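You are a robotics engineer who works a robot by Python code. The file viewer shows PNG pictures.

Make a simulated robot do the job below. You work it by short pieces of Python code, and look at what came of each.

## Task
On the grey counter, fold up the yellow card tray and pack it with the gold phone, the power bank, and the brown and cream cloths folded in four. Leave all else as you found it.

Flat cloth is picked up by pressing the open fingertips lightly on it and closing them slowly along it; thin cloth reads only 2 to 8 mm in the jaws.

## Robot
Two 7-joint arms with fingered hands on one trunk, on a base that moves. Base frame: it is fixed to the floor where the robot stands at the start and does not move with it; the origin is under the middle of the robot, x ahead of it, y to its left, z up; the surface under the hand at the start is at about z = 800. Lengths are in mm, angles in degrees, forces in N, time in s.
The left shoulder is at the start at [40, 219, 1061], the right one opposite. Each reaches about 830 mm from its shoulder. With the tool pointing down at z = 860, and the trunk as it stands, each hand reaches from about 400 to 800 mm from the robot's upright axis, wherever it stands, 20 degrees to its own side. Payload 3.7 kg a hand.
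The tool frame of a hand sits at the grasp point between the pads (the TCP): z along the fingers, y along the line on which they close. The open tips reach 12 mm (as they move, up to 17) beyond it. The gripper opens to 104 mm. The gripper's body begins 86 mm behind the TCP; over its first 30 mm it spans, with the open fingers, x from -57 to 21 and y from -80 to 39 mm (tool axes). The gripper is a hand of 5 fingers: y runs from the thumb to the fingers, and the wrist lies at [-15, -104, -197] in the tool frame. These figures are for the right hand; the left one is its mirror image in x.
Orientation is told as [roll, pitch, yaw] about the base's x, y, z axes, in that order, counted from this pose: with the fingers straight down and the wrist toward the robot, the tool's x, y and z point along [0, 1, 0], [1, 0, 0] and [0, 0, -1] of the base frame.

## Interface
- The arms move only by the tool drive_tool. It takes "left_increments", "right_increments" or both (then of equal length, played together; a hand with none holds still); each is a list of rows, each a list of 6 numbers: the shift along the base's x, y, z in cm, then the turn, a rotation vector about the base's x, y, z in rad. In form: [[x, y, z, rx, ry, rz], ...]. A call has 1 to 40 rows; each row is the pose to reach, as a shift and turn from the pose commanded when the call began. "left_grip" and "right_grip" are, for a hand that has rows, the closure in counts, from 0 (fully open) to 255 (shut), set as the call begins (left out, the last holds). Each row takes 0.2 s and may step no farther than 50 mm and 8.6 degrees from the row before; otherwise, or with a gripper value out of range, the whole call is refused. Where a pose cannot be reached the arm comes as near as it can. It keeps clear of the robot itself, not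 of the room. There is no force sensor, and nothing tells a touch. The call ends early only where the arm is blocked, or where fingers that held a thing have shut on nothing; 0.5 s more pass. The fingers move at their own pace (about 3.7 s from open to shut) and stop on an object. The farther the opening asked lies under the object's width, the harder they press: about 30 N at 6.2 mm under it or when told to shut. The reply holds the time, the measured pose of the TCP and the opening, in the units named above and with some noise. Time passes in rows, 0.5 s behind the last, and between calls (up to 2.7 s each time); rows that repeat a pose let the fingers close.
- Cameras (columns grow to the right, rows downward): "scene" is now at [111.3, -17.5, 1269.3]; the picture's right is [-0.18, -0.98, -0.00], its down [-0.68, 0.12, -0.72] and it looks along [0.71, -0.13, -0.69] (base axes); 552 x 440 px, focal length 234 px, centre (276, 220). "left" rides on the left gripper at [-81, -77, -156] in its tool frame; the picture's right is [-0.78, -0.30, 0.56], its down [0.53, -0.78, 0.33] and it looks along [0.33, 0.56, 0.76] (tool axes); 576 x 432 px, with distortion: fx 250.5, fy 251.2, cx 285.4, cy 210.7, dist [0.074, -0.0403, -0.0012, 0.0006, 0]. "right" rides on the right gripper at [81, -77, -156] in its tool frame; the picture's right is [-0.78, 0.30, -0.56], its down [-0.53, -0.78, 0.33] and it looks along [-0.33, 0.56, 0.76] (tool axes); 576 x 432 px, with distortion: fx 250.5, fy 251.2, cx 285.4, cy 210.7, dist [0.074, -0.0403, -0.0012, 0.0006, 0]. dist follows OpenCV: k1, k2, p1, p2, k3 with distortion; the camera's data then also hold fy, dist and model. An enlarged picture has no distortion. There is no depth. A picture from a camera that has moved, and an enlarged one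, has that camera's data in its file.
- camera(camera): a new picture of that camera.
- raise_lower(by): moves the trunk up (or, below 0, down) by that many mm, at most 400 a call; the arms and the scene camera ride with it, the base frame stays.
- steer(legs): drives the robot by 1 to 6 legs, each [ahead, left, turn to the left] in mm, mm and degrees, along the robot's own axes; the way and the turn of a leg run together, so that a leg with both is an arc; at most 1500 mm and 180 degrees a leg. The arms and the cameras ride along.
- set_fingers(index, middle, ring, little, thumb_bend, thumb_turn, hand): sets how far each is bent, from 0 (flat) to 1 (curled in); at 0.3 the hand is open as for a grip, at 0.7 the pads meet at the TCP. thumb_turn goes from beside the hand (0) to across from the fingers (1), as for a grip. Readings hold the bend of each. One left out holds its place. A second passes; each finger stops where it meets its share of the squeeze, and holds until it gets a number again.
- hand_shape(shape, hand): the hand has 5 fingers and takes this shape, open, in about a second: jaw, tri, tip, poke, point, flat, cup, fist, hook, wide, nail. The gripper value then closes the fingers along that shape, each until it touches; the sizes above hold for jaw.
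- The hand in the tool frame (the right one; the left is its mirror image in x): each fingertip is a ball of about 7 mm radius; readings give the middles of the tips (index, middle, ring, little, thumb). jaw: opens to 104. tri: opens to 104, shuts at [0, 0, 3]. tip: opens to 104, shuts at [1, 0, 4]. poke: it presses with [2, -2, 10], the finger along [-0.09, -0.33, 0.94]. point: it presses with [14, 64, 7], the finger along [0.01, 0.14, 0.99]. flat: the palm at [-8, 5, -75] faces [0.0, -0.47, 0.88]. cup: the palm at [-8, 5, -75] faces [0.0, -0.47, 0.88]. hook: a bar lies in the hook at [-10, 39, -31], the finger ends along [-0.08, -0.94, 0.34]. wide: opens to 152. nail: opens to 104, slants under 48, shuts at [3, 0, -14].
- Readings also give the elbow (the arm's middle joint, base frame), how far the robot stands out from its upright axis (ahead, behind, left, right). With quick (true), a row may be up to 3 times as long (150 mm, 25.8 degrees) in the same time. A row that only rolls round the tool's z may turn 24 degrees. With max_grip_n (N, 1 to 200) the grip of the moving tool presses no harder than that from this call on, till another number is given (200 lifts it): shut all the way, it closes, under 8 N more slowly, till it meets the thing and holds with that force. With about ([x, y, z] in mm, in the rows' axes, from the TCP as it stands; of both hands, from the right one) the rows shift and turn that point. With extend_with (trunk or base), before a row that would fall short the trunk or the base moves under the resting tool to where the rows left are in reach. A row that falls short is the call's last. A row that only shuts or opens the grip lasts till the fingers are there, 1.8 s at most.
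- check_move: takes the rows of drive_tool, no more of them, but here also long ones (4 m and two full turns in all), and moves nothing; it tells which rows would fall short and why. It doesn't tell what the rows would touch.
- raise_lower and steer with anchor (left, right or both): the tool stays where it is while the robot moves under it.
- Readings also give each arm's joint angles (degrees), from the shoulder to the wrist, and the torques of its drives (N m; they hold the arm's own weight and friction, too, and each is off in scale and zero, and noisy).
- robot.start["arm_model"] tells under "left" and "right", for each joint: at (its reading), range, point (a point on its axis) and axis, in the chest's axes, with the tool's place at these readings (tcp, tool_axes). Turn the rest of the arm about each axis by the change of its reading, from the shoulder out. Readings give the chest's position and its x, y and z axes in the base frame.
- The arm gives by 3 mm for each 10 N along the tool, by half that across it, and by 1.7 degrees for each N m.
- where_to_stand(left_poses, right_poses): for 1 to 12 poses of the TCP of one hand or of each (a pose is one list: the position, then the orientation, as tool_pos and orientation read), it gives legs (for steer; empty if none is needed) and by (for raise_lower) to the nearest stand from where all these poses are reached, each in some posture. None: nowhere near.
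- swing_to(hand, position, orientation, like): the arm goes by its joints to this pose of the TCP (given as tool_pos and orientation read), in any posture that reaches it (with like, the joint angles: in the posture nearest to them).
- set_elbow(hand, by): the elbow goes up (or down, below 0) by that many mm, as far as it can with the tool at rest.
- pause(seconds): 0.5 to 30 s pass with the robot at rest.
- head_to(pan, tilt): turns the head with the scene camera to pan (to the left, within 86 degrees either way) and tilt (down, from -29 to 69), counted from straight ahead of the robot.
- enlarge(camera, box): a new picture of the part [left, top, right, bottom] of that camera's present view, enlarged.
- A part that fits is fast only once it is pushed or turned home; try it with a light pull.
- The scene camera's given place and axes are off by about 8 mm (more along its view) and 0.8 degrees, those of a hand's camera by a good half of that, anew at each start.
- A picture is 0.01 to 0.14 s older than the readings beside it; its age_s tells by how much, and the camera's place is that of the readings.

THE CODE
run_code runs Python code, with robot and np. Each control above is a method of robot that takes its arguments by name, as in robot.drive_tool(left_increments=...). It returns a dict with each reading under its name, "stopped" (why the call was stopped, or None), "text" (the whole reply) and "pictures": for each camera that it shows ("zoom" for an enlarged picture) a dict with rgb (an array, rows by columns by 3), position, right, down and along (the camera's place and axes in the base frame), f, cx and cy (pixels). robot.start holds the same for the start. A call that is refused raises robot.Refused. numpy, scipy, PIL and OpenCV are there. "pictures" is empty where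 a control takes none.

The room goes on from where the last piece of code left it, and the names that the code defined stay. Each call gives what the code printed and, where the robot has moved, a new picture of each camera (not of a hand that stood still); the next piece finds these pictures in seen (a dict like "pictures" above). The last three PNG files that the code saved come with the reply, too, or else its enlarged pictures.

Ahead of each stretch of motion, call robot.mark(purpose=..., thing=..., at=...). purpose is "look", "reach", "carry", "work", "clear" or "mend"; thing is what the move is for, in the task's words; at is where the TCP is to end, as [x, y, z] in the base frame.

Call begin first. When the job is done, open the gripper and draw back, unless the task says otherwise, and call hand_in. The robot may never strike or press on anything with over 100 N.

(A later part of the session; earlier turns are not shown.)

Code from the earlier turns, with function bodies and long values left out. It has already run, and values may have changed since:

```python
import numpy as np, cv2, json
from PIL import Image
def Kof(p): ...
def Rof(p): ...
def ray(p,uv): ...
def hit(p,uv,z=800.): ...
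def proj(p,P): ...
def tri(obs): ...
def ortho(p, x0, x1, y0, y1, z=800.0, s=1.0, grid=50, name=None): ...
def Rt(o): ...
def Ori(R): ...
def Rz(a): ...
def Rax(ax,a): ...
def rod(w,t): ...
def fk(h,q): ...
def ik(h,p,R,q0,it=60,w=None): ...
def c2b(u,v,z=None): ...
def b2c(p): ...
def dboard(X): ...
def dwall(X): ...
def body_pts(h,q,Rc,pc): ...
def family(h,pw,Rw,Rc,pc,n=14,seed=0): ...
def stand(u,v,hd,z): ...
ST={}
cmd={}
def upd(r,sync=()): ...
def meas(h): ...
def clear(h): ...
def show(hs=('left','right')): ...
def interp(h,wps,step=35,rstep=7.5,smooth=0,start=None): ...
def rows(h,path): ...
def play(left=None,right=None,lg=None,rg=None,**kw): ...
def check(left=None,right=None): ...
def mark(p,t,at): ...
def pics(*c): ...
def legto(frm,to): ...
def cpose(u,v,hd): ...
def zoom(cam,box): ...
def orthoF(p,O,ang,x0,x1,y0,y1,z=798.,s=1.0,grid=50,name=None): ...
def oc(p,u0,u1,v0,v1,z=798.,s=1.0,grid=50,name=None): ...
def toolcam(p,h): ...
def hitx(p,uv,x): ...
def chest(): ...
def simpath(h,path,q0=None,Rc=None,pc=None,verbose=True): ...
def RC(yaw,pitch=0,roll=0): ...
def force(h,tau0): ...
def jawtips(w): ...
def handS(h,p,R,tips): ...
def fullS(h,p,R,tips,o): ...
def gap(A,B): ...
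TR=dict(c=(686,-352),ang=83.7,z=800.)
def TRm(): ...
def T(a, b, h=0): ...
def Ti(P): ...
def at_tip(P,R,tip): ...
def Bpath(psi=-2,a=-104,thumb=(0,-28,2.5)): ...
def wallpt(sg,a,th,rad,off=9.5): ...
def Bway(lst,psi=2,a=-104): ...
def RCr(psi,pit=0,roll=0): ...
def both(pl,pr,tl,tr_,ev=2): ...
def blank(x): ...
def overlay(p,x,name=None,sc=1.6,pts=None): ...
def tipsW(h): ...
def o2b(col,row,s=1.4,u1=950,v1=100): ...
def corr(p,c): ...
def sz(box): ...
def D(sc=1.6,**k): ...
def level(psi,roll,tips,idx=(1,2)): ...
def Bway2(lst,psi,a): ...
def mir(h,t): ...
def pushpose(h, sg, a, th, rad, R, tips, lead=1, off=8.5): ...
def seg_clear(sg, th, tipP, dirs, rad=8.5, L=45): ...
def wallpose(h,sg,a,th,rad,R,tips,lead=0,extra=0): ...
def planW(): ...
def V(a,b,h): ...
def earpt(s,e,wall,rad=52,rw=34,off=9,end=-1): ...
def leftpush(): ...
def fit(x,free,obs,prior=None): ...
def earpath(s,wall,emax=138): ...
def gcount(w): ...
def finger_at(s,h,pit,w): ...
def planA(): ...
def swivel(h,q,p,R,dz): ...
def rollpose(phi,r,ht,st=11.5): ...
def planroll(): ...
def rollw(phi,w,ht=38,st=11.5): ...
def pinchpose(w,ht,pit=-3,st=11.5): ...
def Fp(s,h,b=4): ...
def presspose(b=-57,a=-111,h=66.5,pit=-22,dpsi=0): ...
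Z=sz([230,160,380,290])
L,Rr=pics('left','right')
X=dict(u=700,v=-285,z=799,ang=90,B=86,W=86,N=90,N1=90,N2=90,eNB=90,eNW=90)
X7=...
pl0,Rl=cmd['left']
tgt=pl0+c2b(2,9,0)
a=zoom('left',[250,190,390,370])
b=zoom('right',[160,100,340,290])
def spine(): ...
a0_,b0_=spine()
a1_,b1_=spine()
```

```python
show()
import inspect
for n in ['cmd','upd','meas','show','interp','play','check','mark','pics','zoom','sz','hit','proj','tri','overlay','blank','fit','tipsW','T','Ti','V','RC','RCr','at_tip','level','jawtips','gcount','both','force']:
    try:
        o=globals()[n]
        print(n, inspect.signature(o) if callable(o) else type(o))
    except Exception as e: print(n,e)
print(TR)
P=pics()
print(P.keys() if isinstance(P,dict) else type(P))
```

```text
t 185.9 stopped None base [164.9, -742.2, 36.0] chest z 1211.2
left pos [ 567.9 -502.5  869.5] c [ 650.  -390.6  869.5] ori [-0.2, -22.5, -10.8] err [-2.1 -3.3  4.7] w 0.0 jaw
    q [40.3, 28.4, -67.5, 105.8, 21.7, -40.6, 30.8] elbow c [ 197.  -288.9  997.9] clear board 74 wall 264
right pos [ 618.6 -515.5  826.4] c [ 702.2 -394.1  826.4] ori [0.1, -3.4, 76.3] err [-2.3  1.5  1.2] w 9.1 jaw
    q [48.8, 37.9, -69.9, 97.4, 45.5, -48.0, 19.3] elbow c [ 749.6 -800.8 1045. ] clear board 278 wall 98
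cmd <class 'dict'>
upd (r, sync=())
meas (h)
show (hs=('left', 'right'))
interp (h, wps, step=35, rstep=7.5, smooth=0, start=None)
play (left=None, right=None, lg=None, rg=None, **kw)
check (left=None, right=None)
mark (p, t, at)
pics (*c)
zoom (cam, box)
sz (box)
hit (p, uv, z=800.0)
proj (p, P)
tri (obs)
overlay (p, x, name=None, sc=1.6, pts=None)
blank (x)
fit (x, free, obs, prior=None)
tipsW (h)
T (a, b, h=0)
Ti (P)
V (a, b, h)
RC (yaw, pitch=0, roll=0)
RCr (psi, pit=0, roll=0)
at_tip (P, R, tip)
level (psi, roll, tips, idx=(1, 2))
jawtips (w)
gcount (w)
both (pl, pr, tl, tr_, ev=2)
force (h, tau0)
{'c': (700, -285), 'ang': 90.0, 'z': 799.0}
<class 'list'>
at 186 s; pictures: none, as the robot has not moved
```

```python
P=pics('scene','left','right')
print(type(P),[type(x) for x in P])
from PIL import Image
for n,p in zip(['scene','left','right'],P):
    Image.fromarray(p['rgb']).resize((int(p['rgb'].shape[1]*1.6),int(p['rgb'].shape[0]*1.6)),Image.LANCZOS).save(f'/tmp/v_{n}.png')
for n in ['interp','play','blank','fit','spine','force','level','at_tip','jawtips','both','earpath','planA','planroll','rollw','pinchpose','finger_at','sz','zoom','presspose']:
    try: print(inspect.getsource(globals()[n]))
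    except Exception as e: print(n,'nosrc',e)
```

```text
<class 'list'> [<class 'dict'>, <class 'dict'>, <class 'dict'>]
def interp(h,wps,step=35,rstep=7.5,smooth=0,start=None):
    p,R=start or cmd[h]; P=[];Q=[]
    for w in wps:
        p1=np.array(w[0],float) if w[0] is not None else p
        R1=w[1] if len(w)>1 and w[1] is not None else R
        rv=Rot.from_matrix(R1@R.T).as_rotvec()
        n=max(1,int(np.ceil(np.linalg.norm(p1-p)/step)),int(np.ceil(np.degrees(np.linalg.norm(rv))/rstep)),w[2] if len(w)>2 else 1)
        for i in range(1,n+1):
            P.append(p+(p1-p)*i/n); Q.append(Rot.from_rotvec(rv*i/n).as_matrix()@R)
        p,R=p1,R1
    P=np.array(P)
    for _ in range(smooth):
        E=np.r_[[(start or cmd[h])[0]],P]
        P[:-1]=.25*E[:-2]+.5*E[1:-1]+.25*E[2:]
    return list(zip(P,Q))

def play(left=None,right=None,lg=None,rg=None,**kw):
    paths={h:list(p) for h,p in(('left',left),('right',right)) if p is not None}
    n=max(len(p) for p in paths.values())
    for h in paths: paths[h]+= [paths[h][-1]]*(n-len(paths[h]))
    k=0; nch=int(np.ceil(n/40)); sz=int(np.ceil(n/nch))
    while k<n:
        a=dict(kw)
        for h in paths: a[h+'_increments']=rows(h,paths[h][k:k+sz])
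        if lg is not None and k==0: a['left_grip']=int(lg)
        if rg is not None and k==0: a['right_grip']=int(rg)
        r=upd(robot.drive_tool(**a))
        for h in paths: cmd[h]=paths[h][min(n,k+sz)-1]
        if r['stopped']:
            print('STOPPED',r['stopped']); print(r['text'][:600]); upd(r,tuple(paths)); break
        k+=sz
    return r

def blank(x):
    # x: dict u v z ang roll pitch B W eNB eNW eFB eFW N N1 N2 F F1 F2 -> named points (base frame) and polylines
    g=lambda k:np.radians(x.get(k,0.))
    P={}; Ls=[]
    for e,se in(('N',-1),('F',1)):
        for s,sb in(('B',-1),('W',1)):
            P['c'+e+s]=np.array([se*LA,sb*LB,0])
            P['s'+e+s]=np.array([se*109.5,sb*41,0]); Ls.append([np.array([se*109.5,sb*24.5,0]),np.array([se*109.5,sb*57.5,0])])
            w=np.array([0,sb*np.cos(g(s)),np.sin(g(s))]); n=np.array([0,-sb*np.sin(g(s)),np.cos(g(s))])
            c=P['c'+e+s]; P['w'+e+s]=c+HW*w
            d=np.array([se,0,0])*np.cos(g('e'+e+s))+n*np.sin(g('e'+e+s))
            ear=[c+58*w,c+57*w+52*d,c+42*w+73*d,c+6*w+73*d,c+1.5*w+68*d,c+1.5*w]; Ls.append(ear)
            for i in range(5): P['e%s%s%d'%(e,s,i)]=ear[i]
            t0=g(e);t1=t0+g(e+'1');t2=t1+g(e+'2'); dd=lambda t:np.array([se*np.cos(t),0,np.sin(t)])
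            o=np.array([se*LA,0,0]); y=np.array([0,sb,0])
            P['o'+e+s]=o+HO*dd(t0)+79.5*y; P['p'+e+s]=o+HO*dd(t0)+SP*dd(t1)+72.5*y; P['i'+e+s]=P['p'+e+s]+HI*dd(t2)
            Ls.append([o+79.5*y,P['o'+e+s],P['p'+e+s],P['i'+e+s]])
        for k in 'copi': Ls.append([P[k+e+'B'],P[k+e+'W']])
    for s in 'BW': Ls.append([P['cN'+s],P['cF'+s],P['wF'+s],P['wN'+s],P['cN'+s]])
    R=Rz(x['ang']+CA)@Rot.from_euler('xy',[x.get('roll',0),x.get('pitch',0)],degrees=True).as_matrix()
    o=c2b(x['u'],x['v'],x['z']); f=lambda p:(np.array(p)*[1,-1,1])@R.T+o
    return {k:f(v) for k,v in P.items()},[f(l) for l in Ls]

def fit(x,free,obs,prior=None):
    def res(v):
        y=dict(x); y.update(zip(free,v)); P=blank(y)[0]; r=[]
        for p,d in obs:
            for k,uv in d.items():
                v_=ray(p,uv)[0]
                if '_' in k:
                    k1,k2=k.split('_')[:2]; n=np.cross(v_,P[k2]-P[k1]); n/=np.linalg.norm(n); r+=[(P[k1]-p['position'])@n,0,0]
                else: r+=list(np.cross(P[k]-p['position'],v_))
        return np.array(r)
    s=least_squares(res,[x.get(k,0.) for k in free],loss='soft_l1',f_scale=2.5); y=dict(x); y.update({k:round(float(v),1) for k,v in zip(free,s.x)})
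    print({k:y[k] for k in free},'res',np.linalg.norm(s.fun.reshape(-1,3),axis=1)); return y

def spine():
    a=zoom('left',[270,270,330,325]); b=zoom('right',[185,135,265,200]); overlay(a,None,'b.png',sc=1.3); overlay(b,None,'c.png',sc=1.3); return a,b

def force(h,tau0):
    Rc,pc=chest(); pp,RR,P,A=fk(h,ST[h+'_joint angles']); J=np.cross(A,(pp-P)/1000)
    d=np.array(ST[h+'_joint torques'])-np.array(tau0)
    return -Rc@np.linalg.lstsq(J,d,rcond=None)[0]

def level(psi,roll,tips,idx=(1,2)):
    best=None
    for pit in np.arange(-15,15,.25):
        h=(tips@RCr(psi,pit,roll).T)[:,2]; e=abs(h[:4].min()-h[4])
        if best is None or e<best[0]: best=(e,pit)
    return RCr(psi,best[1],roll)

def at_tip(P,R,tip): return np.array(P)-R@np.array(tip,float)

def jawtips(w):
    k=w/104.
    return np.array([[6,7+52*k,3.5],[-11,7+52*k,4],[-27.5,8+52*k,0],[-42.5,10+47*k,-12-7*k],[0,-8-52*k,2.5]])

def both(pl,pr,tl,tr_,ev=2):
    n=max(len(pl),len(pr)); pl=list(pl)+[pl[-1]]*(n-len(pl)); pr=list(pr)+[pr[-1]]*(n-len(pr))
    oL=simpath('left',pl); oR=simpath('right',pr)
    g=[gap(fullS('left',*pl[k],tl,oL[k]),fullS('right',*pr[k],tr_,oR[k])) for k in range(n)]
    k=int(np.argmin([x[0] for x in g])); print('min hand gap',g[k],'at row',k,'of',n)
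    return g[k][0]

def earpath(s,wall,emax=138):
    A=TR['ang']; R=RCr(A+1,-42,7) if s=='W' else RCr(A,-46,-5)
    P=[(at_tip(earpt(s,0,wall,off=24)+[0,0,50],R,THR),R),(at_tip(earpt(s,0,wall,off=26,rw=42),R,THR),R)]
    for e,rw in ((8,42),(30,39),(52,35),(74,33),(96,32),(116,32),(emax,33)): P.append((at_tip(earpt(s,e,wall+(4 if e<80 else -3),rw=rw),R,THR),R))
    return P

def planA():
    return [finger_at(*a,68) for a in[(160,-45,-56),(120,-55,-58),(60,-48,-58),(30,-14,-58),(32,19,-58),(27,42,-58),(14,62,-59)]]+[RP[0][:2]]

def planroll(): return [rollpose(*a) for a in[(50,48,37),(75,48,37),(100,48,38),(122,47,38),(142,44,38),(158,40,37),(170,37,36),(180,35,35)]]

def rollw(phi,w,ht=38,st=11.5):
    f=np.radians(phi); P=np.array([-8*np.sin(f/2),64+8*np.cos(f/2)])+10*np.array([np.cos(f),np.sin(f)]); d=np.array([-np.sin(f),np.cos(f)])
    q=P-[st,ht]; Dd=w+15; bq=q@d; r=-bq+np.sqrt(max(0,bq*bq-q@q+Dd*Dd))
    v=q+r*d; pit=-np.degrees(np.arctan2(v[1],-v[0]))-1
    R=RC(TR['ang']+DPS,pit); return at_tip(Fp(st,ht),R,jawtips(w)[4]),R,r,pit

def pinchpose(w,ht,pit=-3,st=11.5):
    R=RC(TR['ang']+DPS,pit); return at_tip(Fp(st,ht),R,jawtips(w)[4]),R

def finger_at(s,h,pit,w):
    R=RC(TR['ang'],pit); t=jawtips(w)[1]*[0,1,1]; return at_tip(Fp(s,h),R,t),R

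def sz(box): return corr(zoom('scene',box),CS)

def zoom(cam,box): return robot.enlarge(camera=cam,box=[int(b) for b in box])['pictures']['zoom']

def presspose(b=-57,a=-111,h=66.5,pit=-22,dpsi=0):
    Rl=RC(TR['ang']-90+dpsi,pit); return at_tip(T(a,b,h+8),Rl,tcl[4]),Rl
at 186 s; pictures: v_scene.png, v_left.png, v_right.png
```

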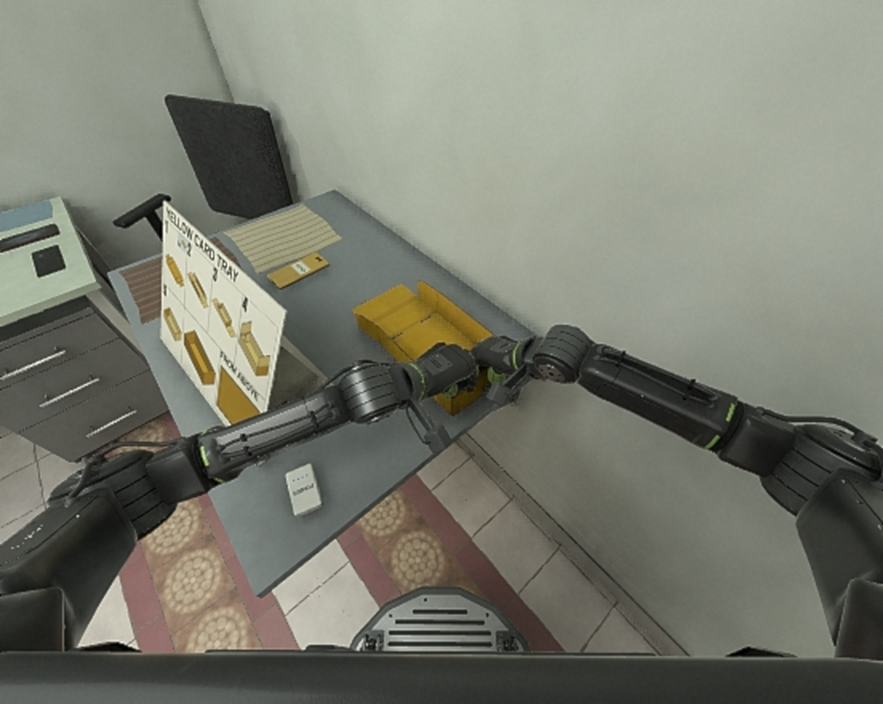

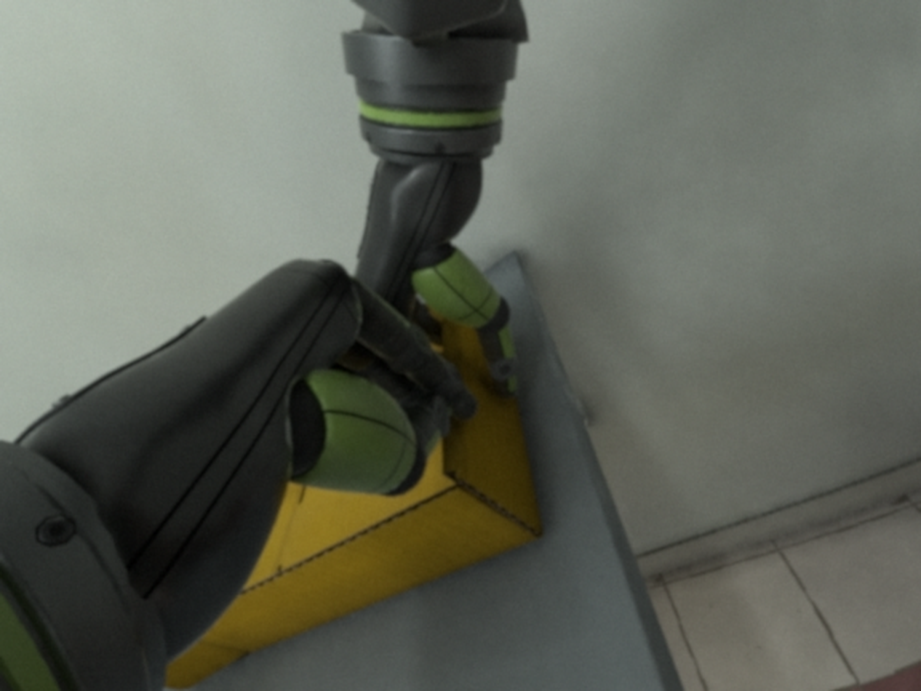

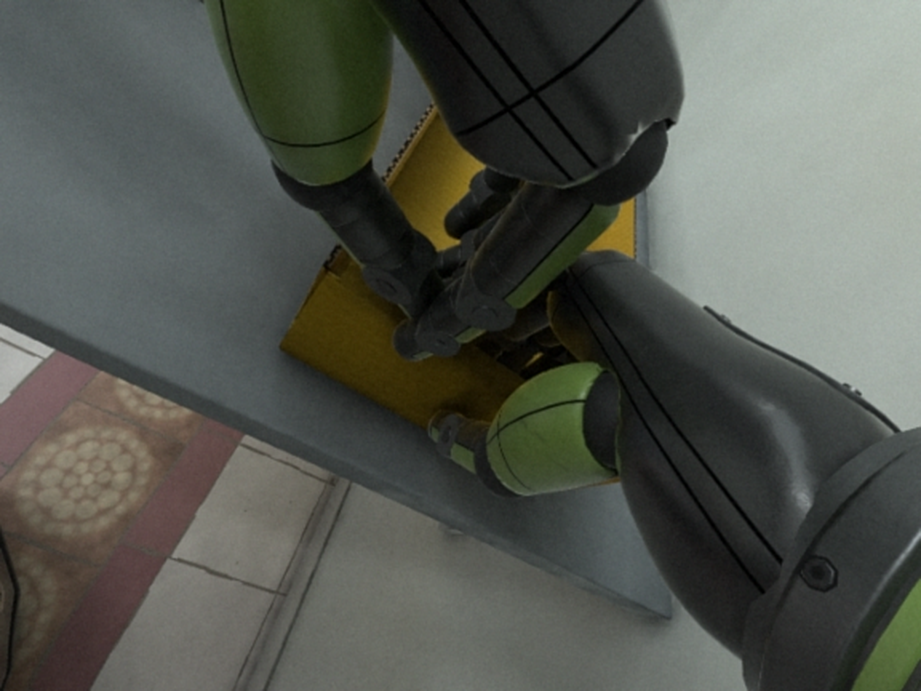

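```python
for k,v in ST.items():
    if k not in('pictures','text','arm_model'): print(k,v)
a=zoom('left',[240,240,360,345]); b=zoom('right',[165,120,305,260]); c=zoom('scene',[215,165,335,270])
overlay(a,None,'a.png',sc=1.6); overlay(b,None,'b.png',sc=1.6); overlay(c,None,'c.png',sc=1.6)
print(X7)
```

```text
stopped None
t 185.9
left_tool_pos [567.9, -502.5, 869.5]
left_orientation [-0.2, -22.5, -10.8]
left_width 0.0
left_shape jaw
left_bend [0.71, 0.71, 0.71, 0.71, 0.72, 1.0]
left_fingertips [[-4.7, 3.1, 3.3], [13.6, 3.2, 3.2], [27.5, 2.9, 0.2], [42.8, 5.5, -12.5], [4.8, 7.6, -5.5]]
left_joint angles [40.3, 28.4, -67.5, 105.8, 21.7, -40.6, 30.8]
left_joint torques [8.88, 1.54, 5.26, 1.53, -1.09, -0.16, -0.33]
left_elbow [141.0, -320.0, 997.9]
right_tool_pos [618.6, -515.5, 826.4]
right_orientation [0.1, -3.4, 76.3]
right_width 9.1
right_shape jaw
right_bend [0.68, 0.68, 0.67, 0.68, 0.68, 1.0]
right_fingertips [[5.8, 9.7, 4.2], [-11.3, 10.7, 1.4], [-25.9, 12.2, -1.0], [-41.7, 12.6, -12.3], [-0.3, -8.2, 1.6]]
right_joint angles [48.8, 37.9, -69.9, 97.4, 45.5, -48.0, 19.3]
right_joint torques [10.89, 3.39, 4.36, 3.98, -0.01, -0.22, 0.06]
right_elbow [591.1, -924.0, 1045.0]
trunk travel left (down, up) [-449.0, 23.0]
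robot x, y, heading [164.9, -742.2, 36.0]
stands out [560.0, 310.0, 420.0, 470.0]
chest position [162.5, -742.5, 1211.2]
chest axes [[0.8093, 0.5875, -0.0011], [-0.5875, 0.8093, 0.0002], [0.001, 0.0005, 1.0]]
head pan, tilt [0.1, 49.9]
right joints allow a turn about the tool's z of [70.0, -160.0]
left joints allow a turn about the tool's z of [30.0, -80.0]
right hand out of reach, approached as far as the arm can row 1
{'u': 705.1, 'v': -279.7, 'z': 803.9, 'ang': 87.9, 'B': 89.6, 'W': 93.2, 'N': 90, 'N1': 90, 'N2': 90, 'eNB': 90, 'eNW': 90, 'roll': -1.4, 'pitch': 1.0}
at 186 s; pictures: a.png, b.png, c.png
```

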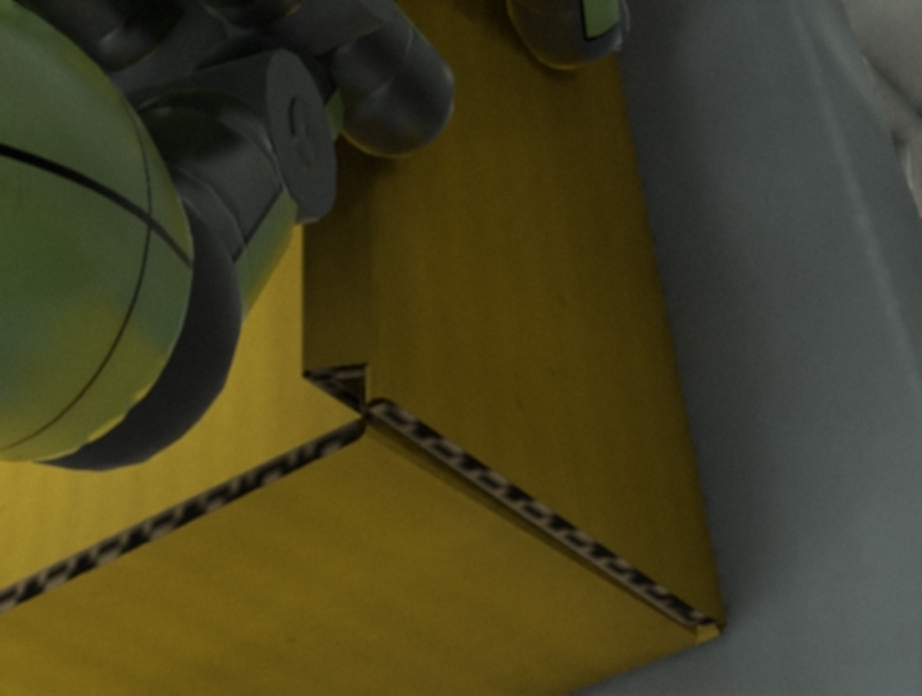

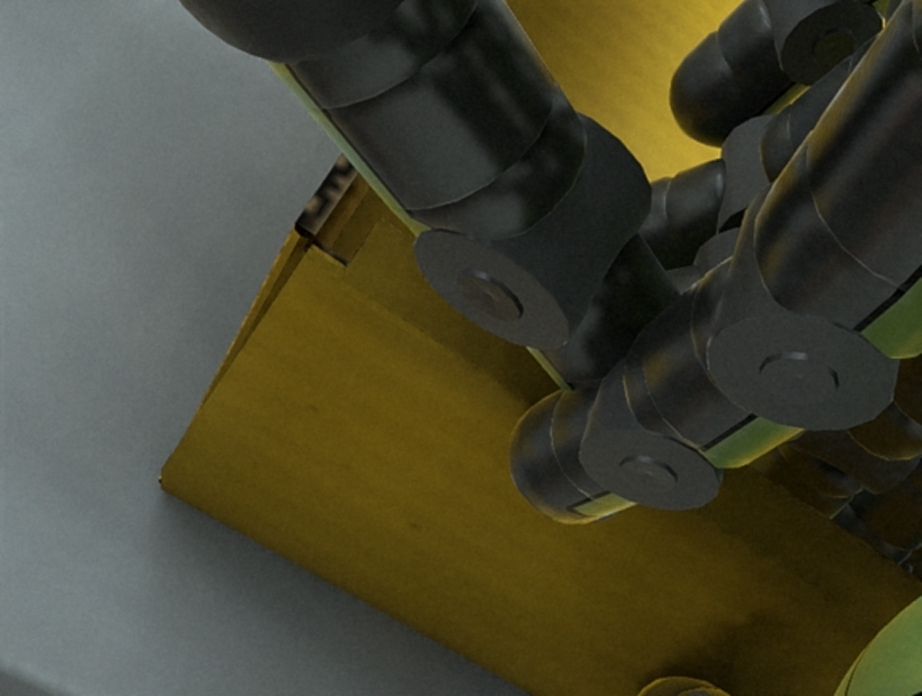

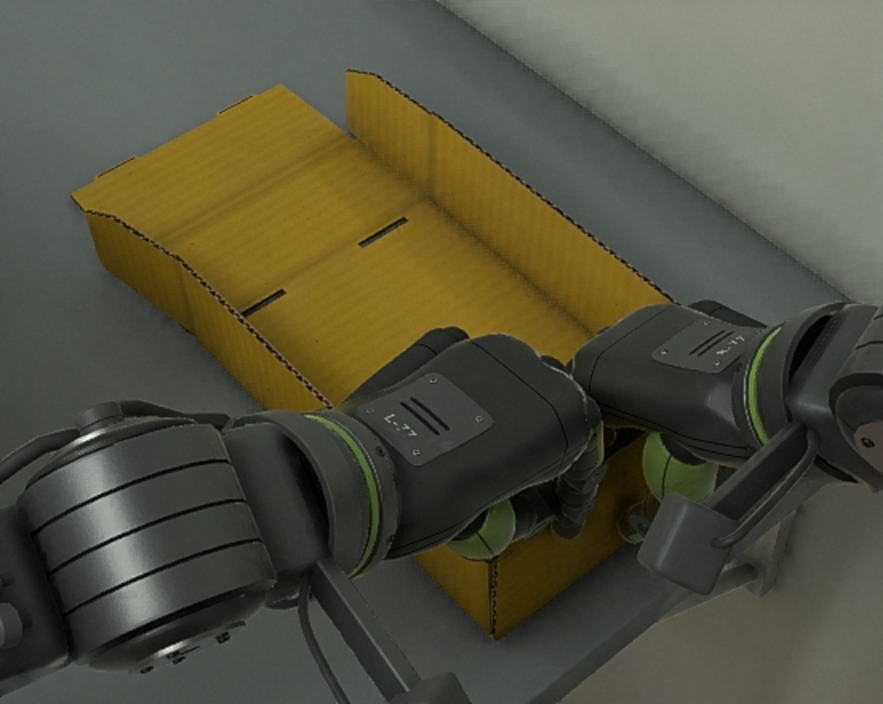

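```python
tauR=list(ST['right_joint torques']); tauL=list(ST['left_joint torques'])
p,R=cmd['right']; print(b2c(p))
mark('work','yellow card tray',p+[0,0,-8])
r=play(right=[(p,R),(p,R),(p+[0,0,-3],R),(p+[0,0,-6],R),(p+[0,0,-8],R),(p+[0,0,-8],R)],rg=255,max_grip_n=25)
print(r['text'][:1500]); show(); print(force('right',tauR),force('left',tauL))
a=zoom('left',[240,240,360,345]); b=zoom('right',[165,120,305,260]); overlay(a,None,'a.png',sc=1.6); overlay(b,None,'b.png',sc=1.6)
```

```text
[ 704.7 -395.2  825.2]
t: 187.2
left_tool_pos: [568.5, -500.3, 868.3]
left_orientation: [0.0, -22.4, -10.6]
left_width: 0.0
left_shape: jaw
left_bend: [0.71, 0.71, 0.71, 0.71, 0.8, 1.0]
left_fingertips: [[-5.9, 2.2, 2.4], [12.8, 1.6, 2.7], [27.5, 2.9, 0.2], [42.8, 5.5, -12.5], [1.6, 10.9, -5.3]]
left_joint angles: [40.3, 28.4, -67.5, 105.4, 21.5, -40.5, 30.7]
left_joint torques: [8.28, -0.88, 4.38, 3.88, -0.43, 0.4, -0.16]
left_elbow: [141.1, -320.0, 997.1]
right_tool_pos: [619.2, -515.1, 825.3]
right_orientation: [0.0, -3.8, 76.4]
right_width: 7.9
right_shape: jaw
right_bend: [0.69, 0.69, 0.69, 0.69, 0.68, 1.0]
right_fingertips: [[7.1, 9.7, 4.4], [-9.6, 10.6, 2.1], [-27.3, 11.0, -1.4], [-41.5, 12.3, -12.1], [2.1, -8.5, 2.2]]
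right_joint angles: [48.6, 37.8, -69.8, 97.1, 45.3, -47.5, 19.1]
right_joint torques: [6.57, 2.55, 1.22, 1.47, 0.05, -0.59, -0.01]
right_elbow: [591.2, -924.0, 1044.1]
right joints allow a turn about the tool's z of: [70.0, -160.0]
trunk travel left (down, up): [-449.0, 23.0]
robot x, y, heading: [165.0, -742.2, 36.0]
stands out: [560.0, 310.0, 420.0, 470.0]
chest position: [161.8, -743.2, 1211.5]
chest axes: [[0.8094, 0.5873, -0.0003], [-0.5873, 0.8094, 0.0003], [0.0004, -0.0001, 1.0]]
head pan, tilt: [0.1, 49.9]
t 187.2 stopped None base [165.0, -742.2, 36.0] chest z 1211.5
left pos [ 568.5 -500.3  868.3] c [ 650.2 -388.3  868.3] ori [0.0, -22.4, -10.6] err [-1.5 -1.1  3.5] w 0.0 jaw
    q [40.3, 28.4, -67.5, 105.4, 21.5, -40.5, 30.7] elbow c [ 197.1 -288.9  997.1] clear board 73 wall 264
right pos [ 619.2 -515.1  825.3] c [ 702.7 -393.6  825.3] ori [0.0, -3.8, 76.4] err [-1.7  1.9  8.1] w 7.9 jaw
    q [48.6, 37.8, -69.8, 97.1, 45.3, -47.5, 19.1] elbow c [ 749.7 -800.8 1044.1] clear board 279 wall 99
[-1.4 -6.1 12.9] [ 2.3  4.4 -2.2]
at 187 s; pictures: scene, a.png, b.png
```

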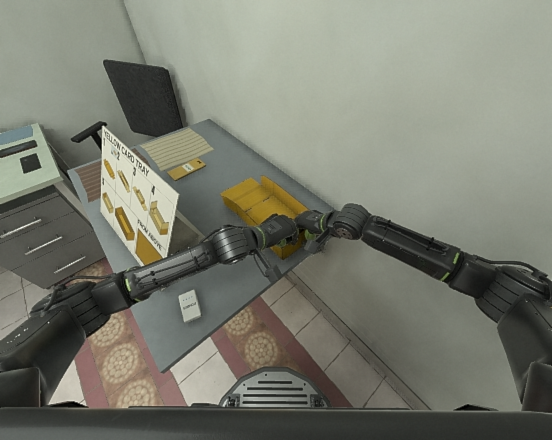

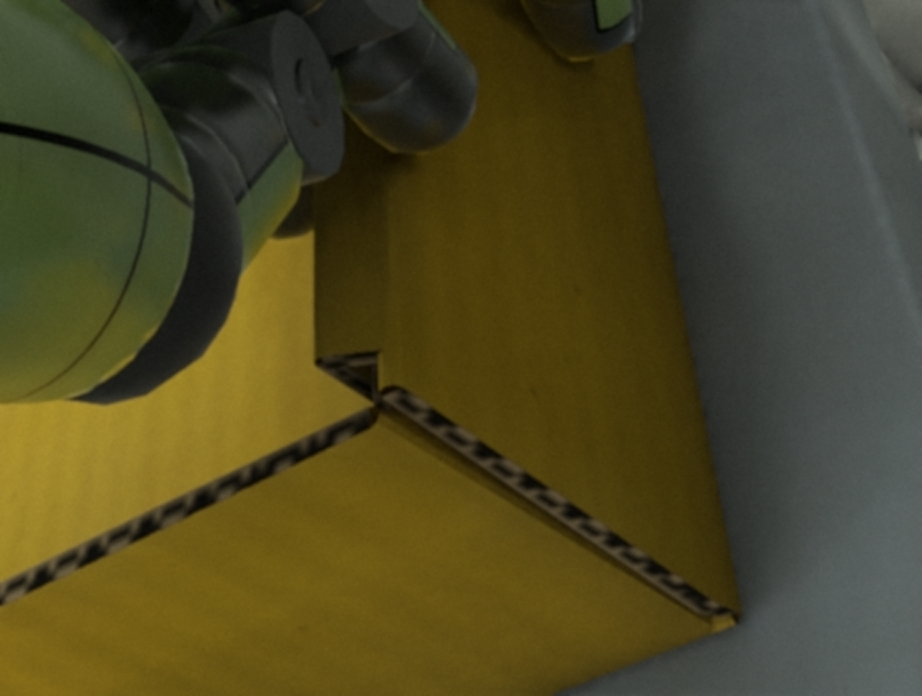

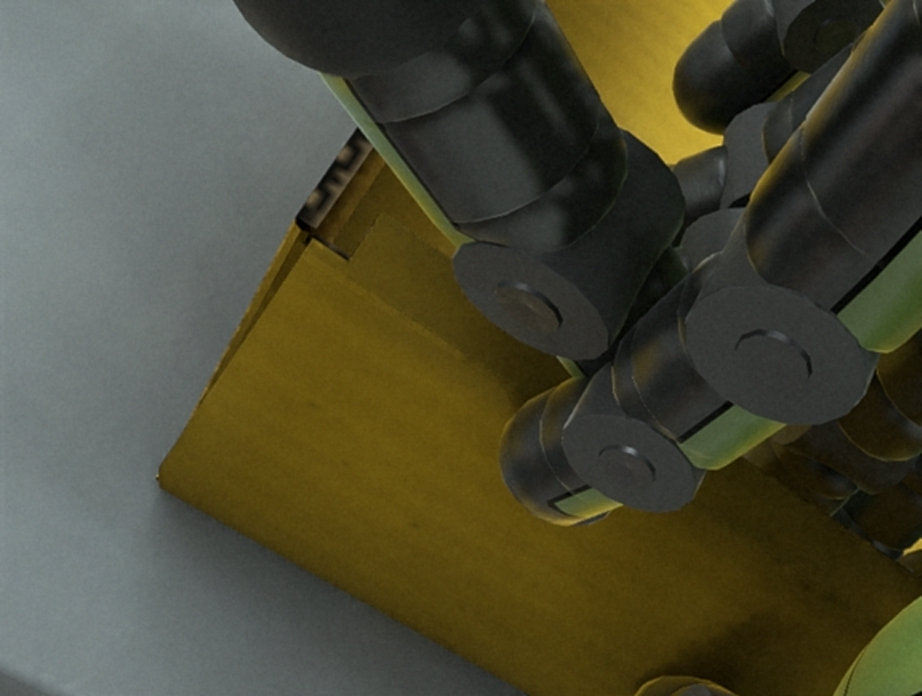

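```python
s=lambda uv:((np.array(uv)+.5)/1.6-.5)
pts={'spine_out':((381,352),(348,260)),'spine_in':((316,361),(382,213)),'wall_top_out':((402,390),(310,240)),'wall_bot':((737,617),(160,482)),'Btop':((368,412),(305,226))}
for k,(l,rr) in pts.items():
    o=tri([(a,s(l)),(b,s(rr))]); 
    P_=o[0] if isinstance(o,tuple) else o
    print(k,np.round(b2c(P_),1), o[1:] if isinstance(o,tuple) else '')
print(b2c(a['position']),b2c(b['position']))
a2=zoom('left',[270,272,310,312]); b2=zoom('right',[200,140,240,175]); overlay(a2,None,'a.png',sc=1.6); overlay(b2,None,'b.png',sc=1.6)
```

```text
spine_out [ 625.7 -384.8  859.5] (array([2.4, 2.4]),)
spine_in [ 626.3 -378.6  862.3] (array([2.5, 2.5]),)
wall_top_out [ 621.2 -385.6  858.7] (array([1.6, 1.6]),)
wall_bot [ 622.8 -386.3  792. ] (array([2.7, 2.7]),)
Btop [ 620.  -382.7  858.8] (array([2.9, 2.9]),)
[ 519.  -470.3  982.2] [ 616.6 -476.8  974.7]
at 187 s; pictures: a.png, b.png
```

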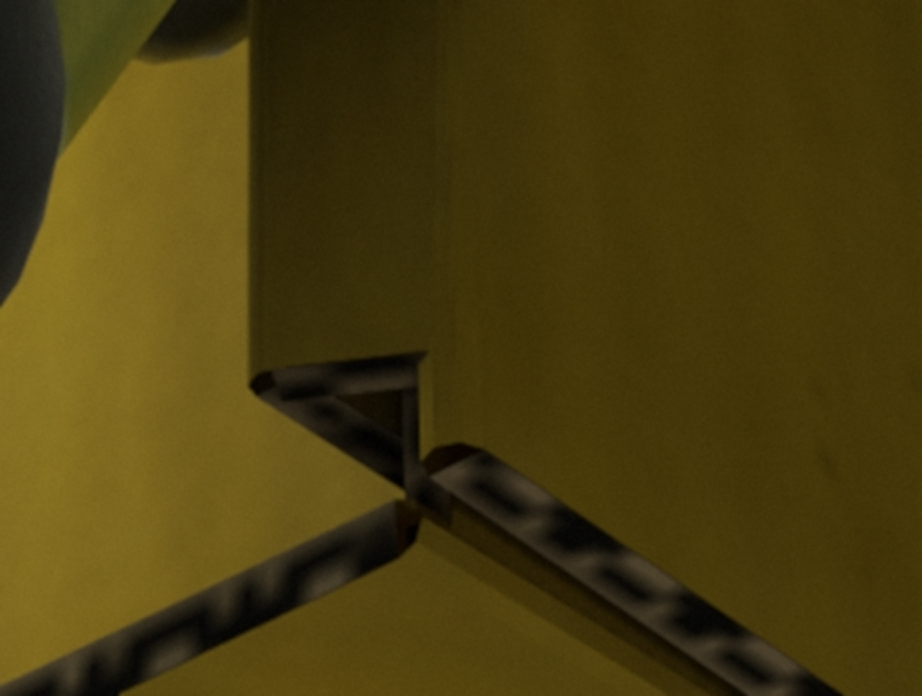

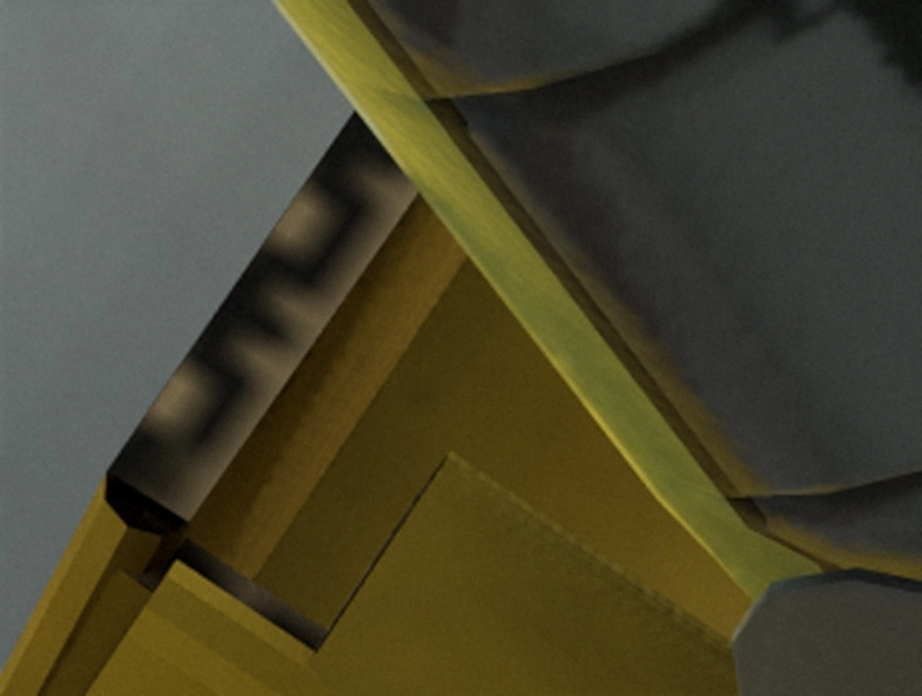

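```python
TR.update(c=(705,-270),ang=88.0)
p,R=cmd['left']
Rp=RC(-2,-19); pk=np.array([-2.6,0.3,3.4])
tgt=at_tip(c2b(652,-381,874+7),Rp,pk)
mark('mend','yellow card tray',tgt)
m=meas('left')[0] if isinstance(meas('left'),tuple) else meas('left')
r=play(left=interp('left',[(np.array(m)+[0,0,10],R),(tgt+[0,0,12],Rp)]))
r=upd(robot.hand_shape(shape='poke',hand='left'))
r=play(left=interp('left',[(tgt,Rp)]))
show(); print(ST['left_fingertips'],ST['left_bend']); print(np.round([b2c(t) for t in tipsW('left')],1))
a=zoom('left',[240,220,360,325]); b=zoom('right',[165,120,305,260]); overlay(a,None,'a.png',sc=1.6); overlay(b,None,'b.png',sc=1.6)
```

```text
t 191.4 stopped None base [165.0, -742.2, 36.0] chest z 1211.4
left pos [ 570.2 -491.4  884.3] c [ 650.2 -379.3  884.3] ori [-0.1, -18.9, -12.5] err [-0.7 -0.8  0.2] w 0.0 poke
    q [46.1, 29.3, -68.9, 105.3, 31.1, -43.6, 26.8] elbow c [ 207.2 -272.8 1018.9] clear board 60 wall 259
right pos [ 621.5 -515.3  825.1] c [ 705.  -393.4  825.1] ori [-0.1, -4.0, 76.1] err [0.6 1.7 7.9] w 7.4 jaw
    q [48.4, 38.0, -69.7, 97.1, 45.0, -47.3, 19.3] elbow c [ 748.7 -802.1 1042.9] clear board 281 wall 98
[[-2.6, 0.6, 3.1], [9.3, -3.0, -47.3], [25.0, -7.0, -55.0], [37.0, -9.1, -60.9], [-6.4, -2.7, -41.0]] [0.71, 0.93, 0.95, 0.96, 1.0, 1.0]
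[[ 651.7 -381.9  881.6]
 [ 632.4 -369.3  928.1]
 [ 626.7 -353.3  934. ]
 [ 623.2 -341.2  938.9]
 [ 634.2 -385.   922.2]]
at 191 s; pictures: scene, left, a.png, b.png
```

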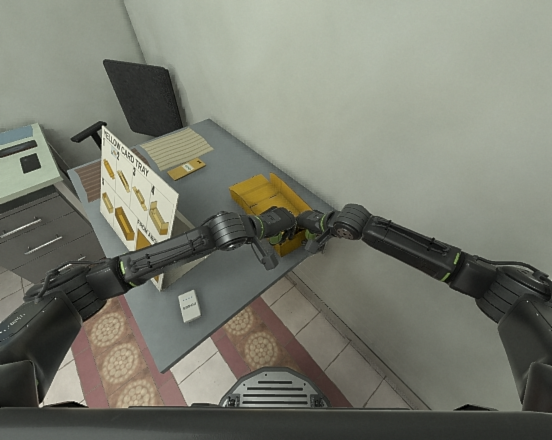

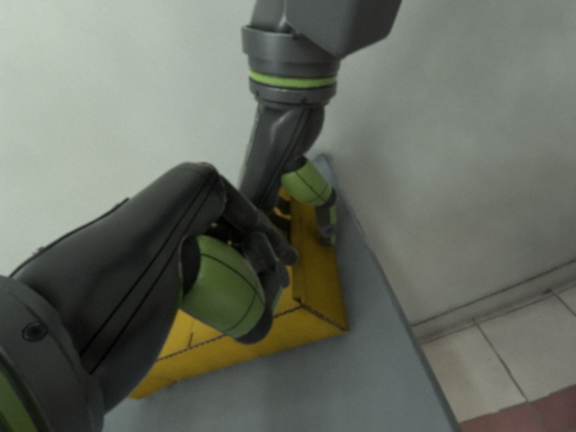

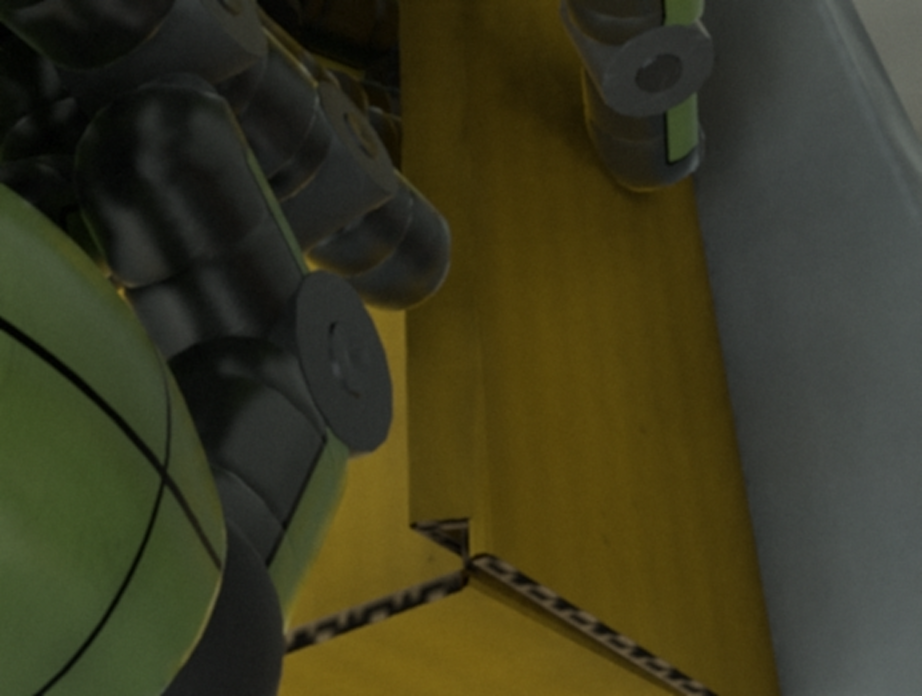

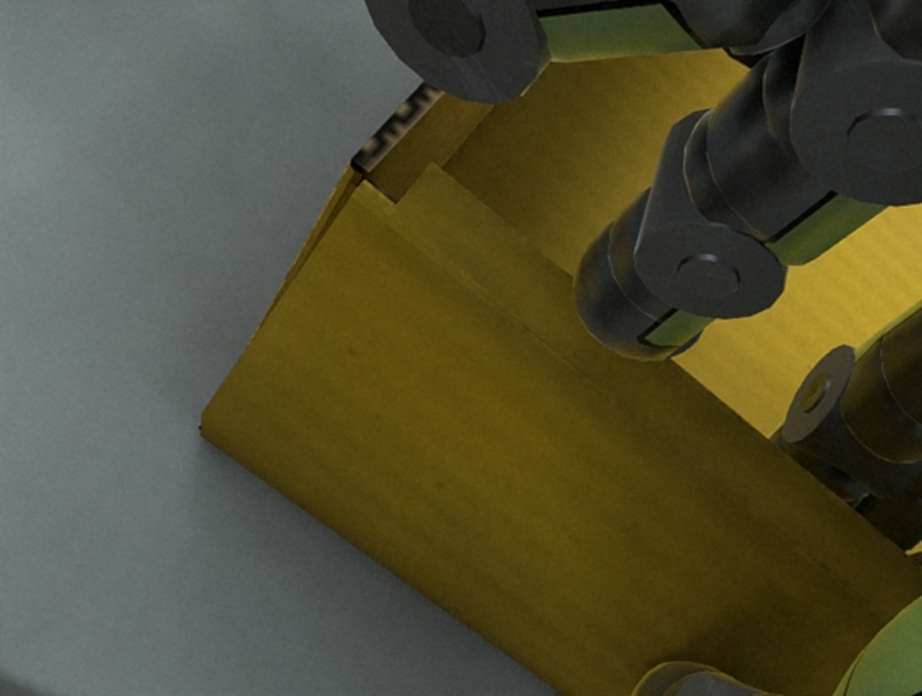

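```python
pts={'spine_out':((470,518),(397,204)),'spine_in':((410,524),(432,163)),'ball':((393,251),(647,288)),'wall_top_out':((487,553),(362,182))}
Q={}
for k,(l,rr) in pts.items():
    o=tri([(a,s(l)),(b,s(rr))]); Q[k]=o[0]; print(k,np.round(b2c(o[0]),1),o[1])
# inner edge direction at constant height
z=Q['spine_in'][2]
for p_,uv in((a,(410,524)),(a,(405,300)),(a,(400,30)),(b,(432,163)),(b,(672,362)),(b,(900,548))): print(np.round(b2c(hit(p_,s(uv),z)).ravel(),1))
print(s(np.array([0,0])),(proj(a,tipsW('left')[:1])+.5)*1.6,(proj(b,tipsW('left')[:1])+.5)*1.6)
```

```text
spine_out [ 630.4 -373.   857.4] [1.9 1.9]
spine_in [ 631.5 -366.8  860.2] [2. 2.]
ball [ 657.3 -377.9  873.1] [1.1 1.1]
wall_top_out [ 625.6 -373.9  857.7] [1.4 1.4]
[ 633.1 -364.6  860.2]
[ 663.  -369.6  860.2]
[ 709.3 -377.4  860.2]
[ 630.8 -369.3  860.2]
[ 668.  -375.3  860.2]
[ 708.4 -381.3  860.2]
[-0.2 -0.2] [[390.9 239.7]] [[646.7 242.3]]
at 191 s; pictures: none, as the robot has not moved
```

```python
tauL=list(ST['left_joint torques'])
p,R=cmd['left']; dv=c2b(0,1,0)-c2b(0,0,0)
p1=p+6*dv
mark('work','yellow card tray',p1+[0,0,-15])
r=play(left=[(p1+[0,0,-1],R),(p1+[0,0,-6],R),(p1+[0,0,-10],R),(p1+[0,0,-13],R),(p1+[0,0,-15],R)])
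print([l for l in r['text'].split('\n') if ':' not in l or 'lick' in l]); show(); print(force('left',tauL)); print(ST['left_fingertips'],ST['left_bend'])
a=zoom('left',[240,220,360,325]); b=zoom('right',[165,120,305,260]); overlay(a,None,'a.png',sc=1.6); overlay(b,None,'b.png',sc=1.6)
```

```text
[]
t 192.9 stopped None base [165.0, -742.1, 36.0] chest z 1211.5
left pos [ 571.7 -485.6  876.9] c [ 650.6 -373.3  876.9] ori [-0.1, -19.6, -12.6] err [-0.2 -0.9  7.8] w 0.0 poke
    q [45.6, 29.7, -69.0, 103.6, 31.3, -40.9, 25.7] elbow c [ 204.3 -273.5 1018. ] clear board 56 wall 260
right pos [ 621.  -515.3  824.9] c [ 704.5 -393.5  824.9] ori [-0.1, -4.0, 76.2] err [0.1 1.7 7.7] w 7.9 jaw
    q [48.4, 37.9, -69.7, 96.9, 45.1, -47.2, 19.1] elbow c [ 748.7 -802.1 1042.9] clear board 280 wall 100
[ 1.7 -0.3  9.3]
[[-2.3, 0.0, 2.7], [9.3, -3.0, -47.3], [25.0, -7.0, -55.0], [37.0, -9.1, -60.9], [-6.4, -2.7, -41.0]] [0.71, 0.93, 0.95, 0.96, 1.0, 1.0]
at 193 s; pictures: scene, left, a.png, b.png
```

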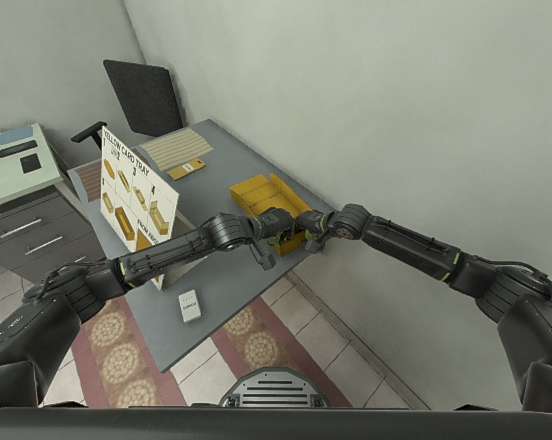

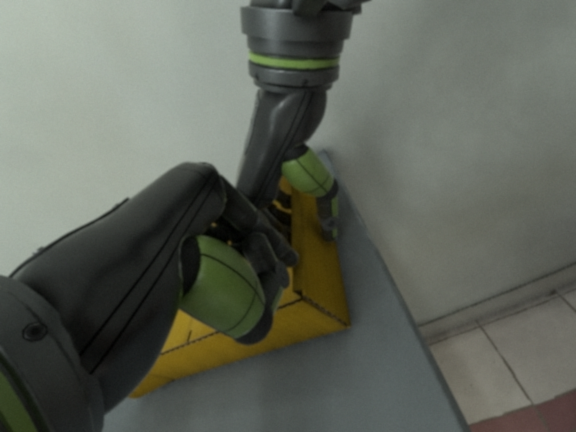

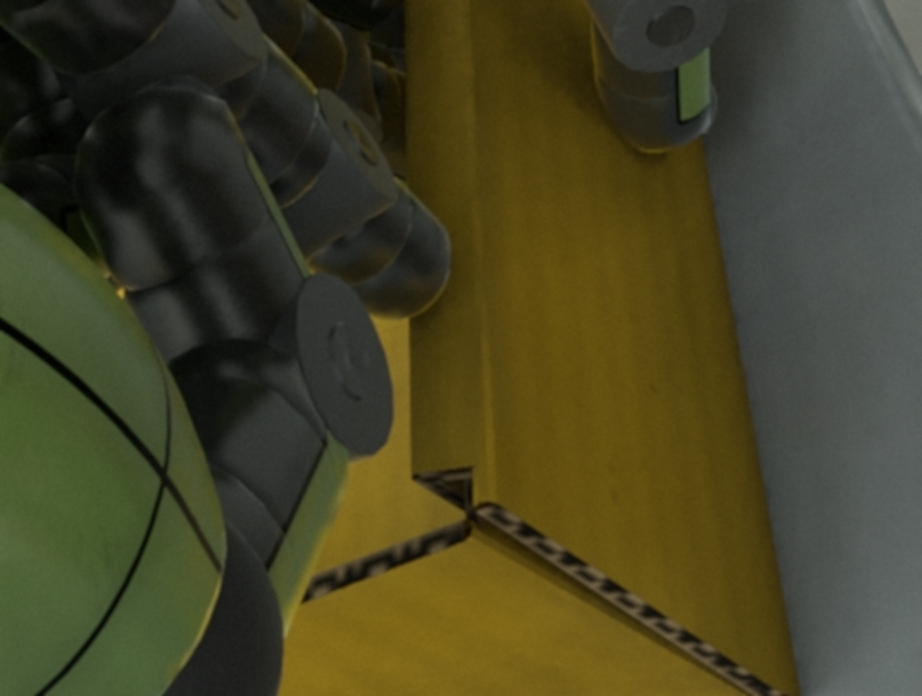

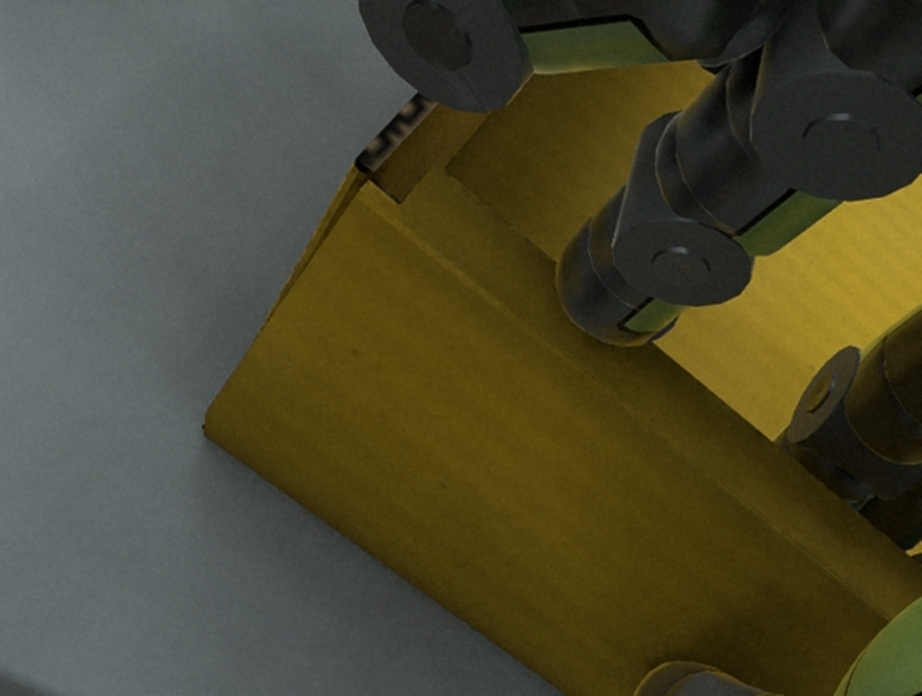

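```python
p,R=cmd['left']
mark('work','yellow card tray',p+[0,0,-11])
r=play(left=[(p+[0,0,-4],R),(p+[0,0,-8],R),(p+[0,0,-11],R)])
print([l for l in r['text'].split('\n') if ':' not in l or 'lick' in l]); show(); print(force('left',tauL)); print(ST['left_fingertips'],ST['left_bend']);print(ST['right_fingertips'],ST['right_bend'])
a=zoom('left',[240,220,360,325]); b=zoom('right',[165,120,305,260]); overlay(a,None,'a.png',sc=1.6); overlay(b,None,'b.png',sc=1.6)
c=zoom('scene',[238,182,288,222]); overlay(c,None,'c.png',sc=1.6)
```

```text
[]
t 194.0 stopped None base [165.0, -742.1, 36.0] chest z 1211.6
left pos [ 572.6 -485.1  874.8] c [ 651.4 -372.6  874.8] ori [0.0, -20.4, -12.7] err [ 0.7 -0.4 16.7] w 0.0 poke
    q [45.0, 29.6, -68.8, 103.0, 30.7, -39.7, 25.4] elbow c [ 202.3 -274.7 1014.9] clear board 56 wall 260
right pos [ 620.1 -515.7  824. ] c [ 703.7 -394.1  824. ] ori [-0.2, -3.8, 76.3] err [-0.8  1.3  6.8] w 8.4 jaw
    q [48.4, 37.8, -69.9, 96.6, 45.3, -47.2, 18.8] elbow c [ 748.6 -801.  1042.9] clear board 280 wall 101
[-1.5  1.3 23.6]
[[-1.7, -0.9, 2.0], [9.3, -3.0, -47.3], [25.0, -7.0, -55.0], [37.0, -9.1, -60.9], [-6.4, -2.7, -41.0]] [0.71, 0.93, 0.95, 0.96, 1.0, 1.0]
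[[3.3, 11.9, 3.4], [-11.5, 11.7, 3.3], [-26.2, 11.3, 0.1], [-41.4, 10.1, -11.9], [0.6, -6.4, 1.3]] [0.66, 0.67, 0.68, 0.7, 0.68, 1.0]
at 194 s; pictures: scene, a.png, b.png, c.png
```

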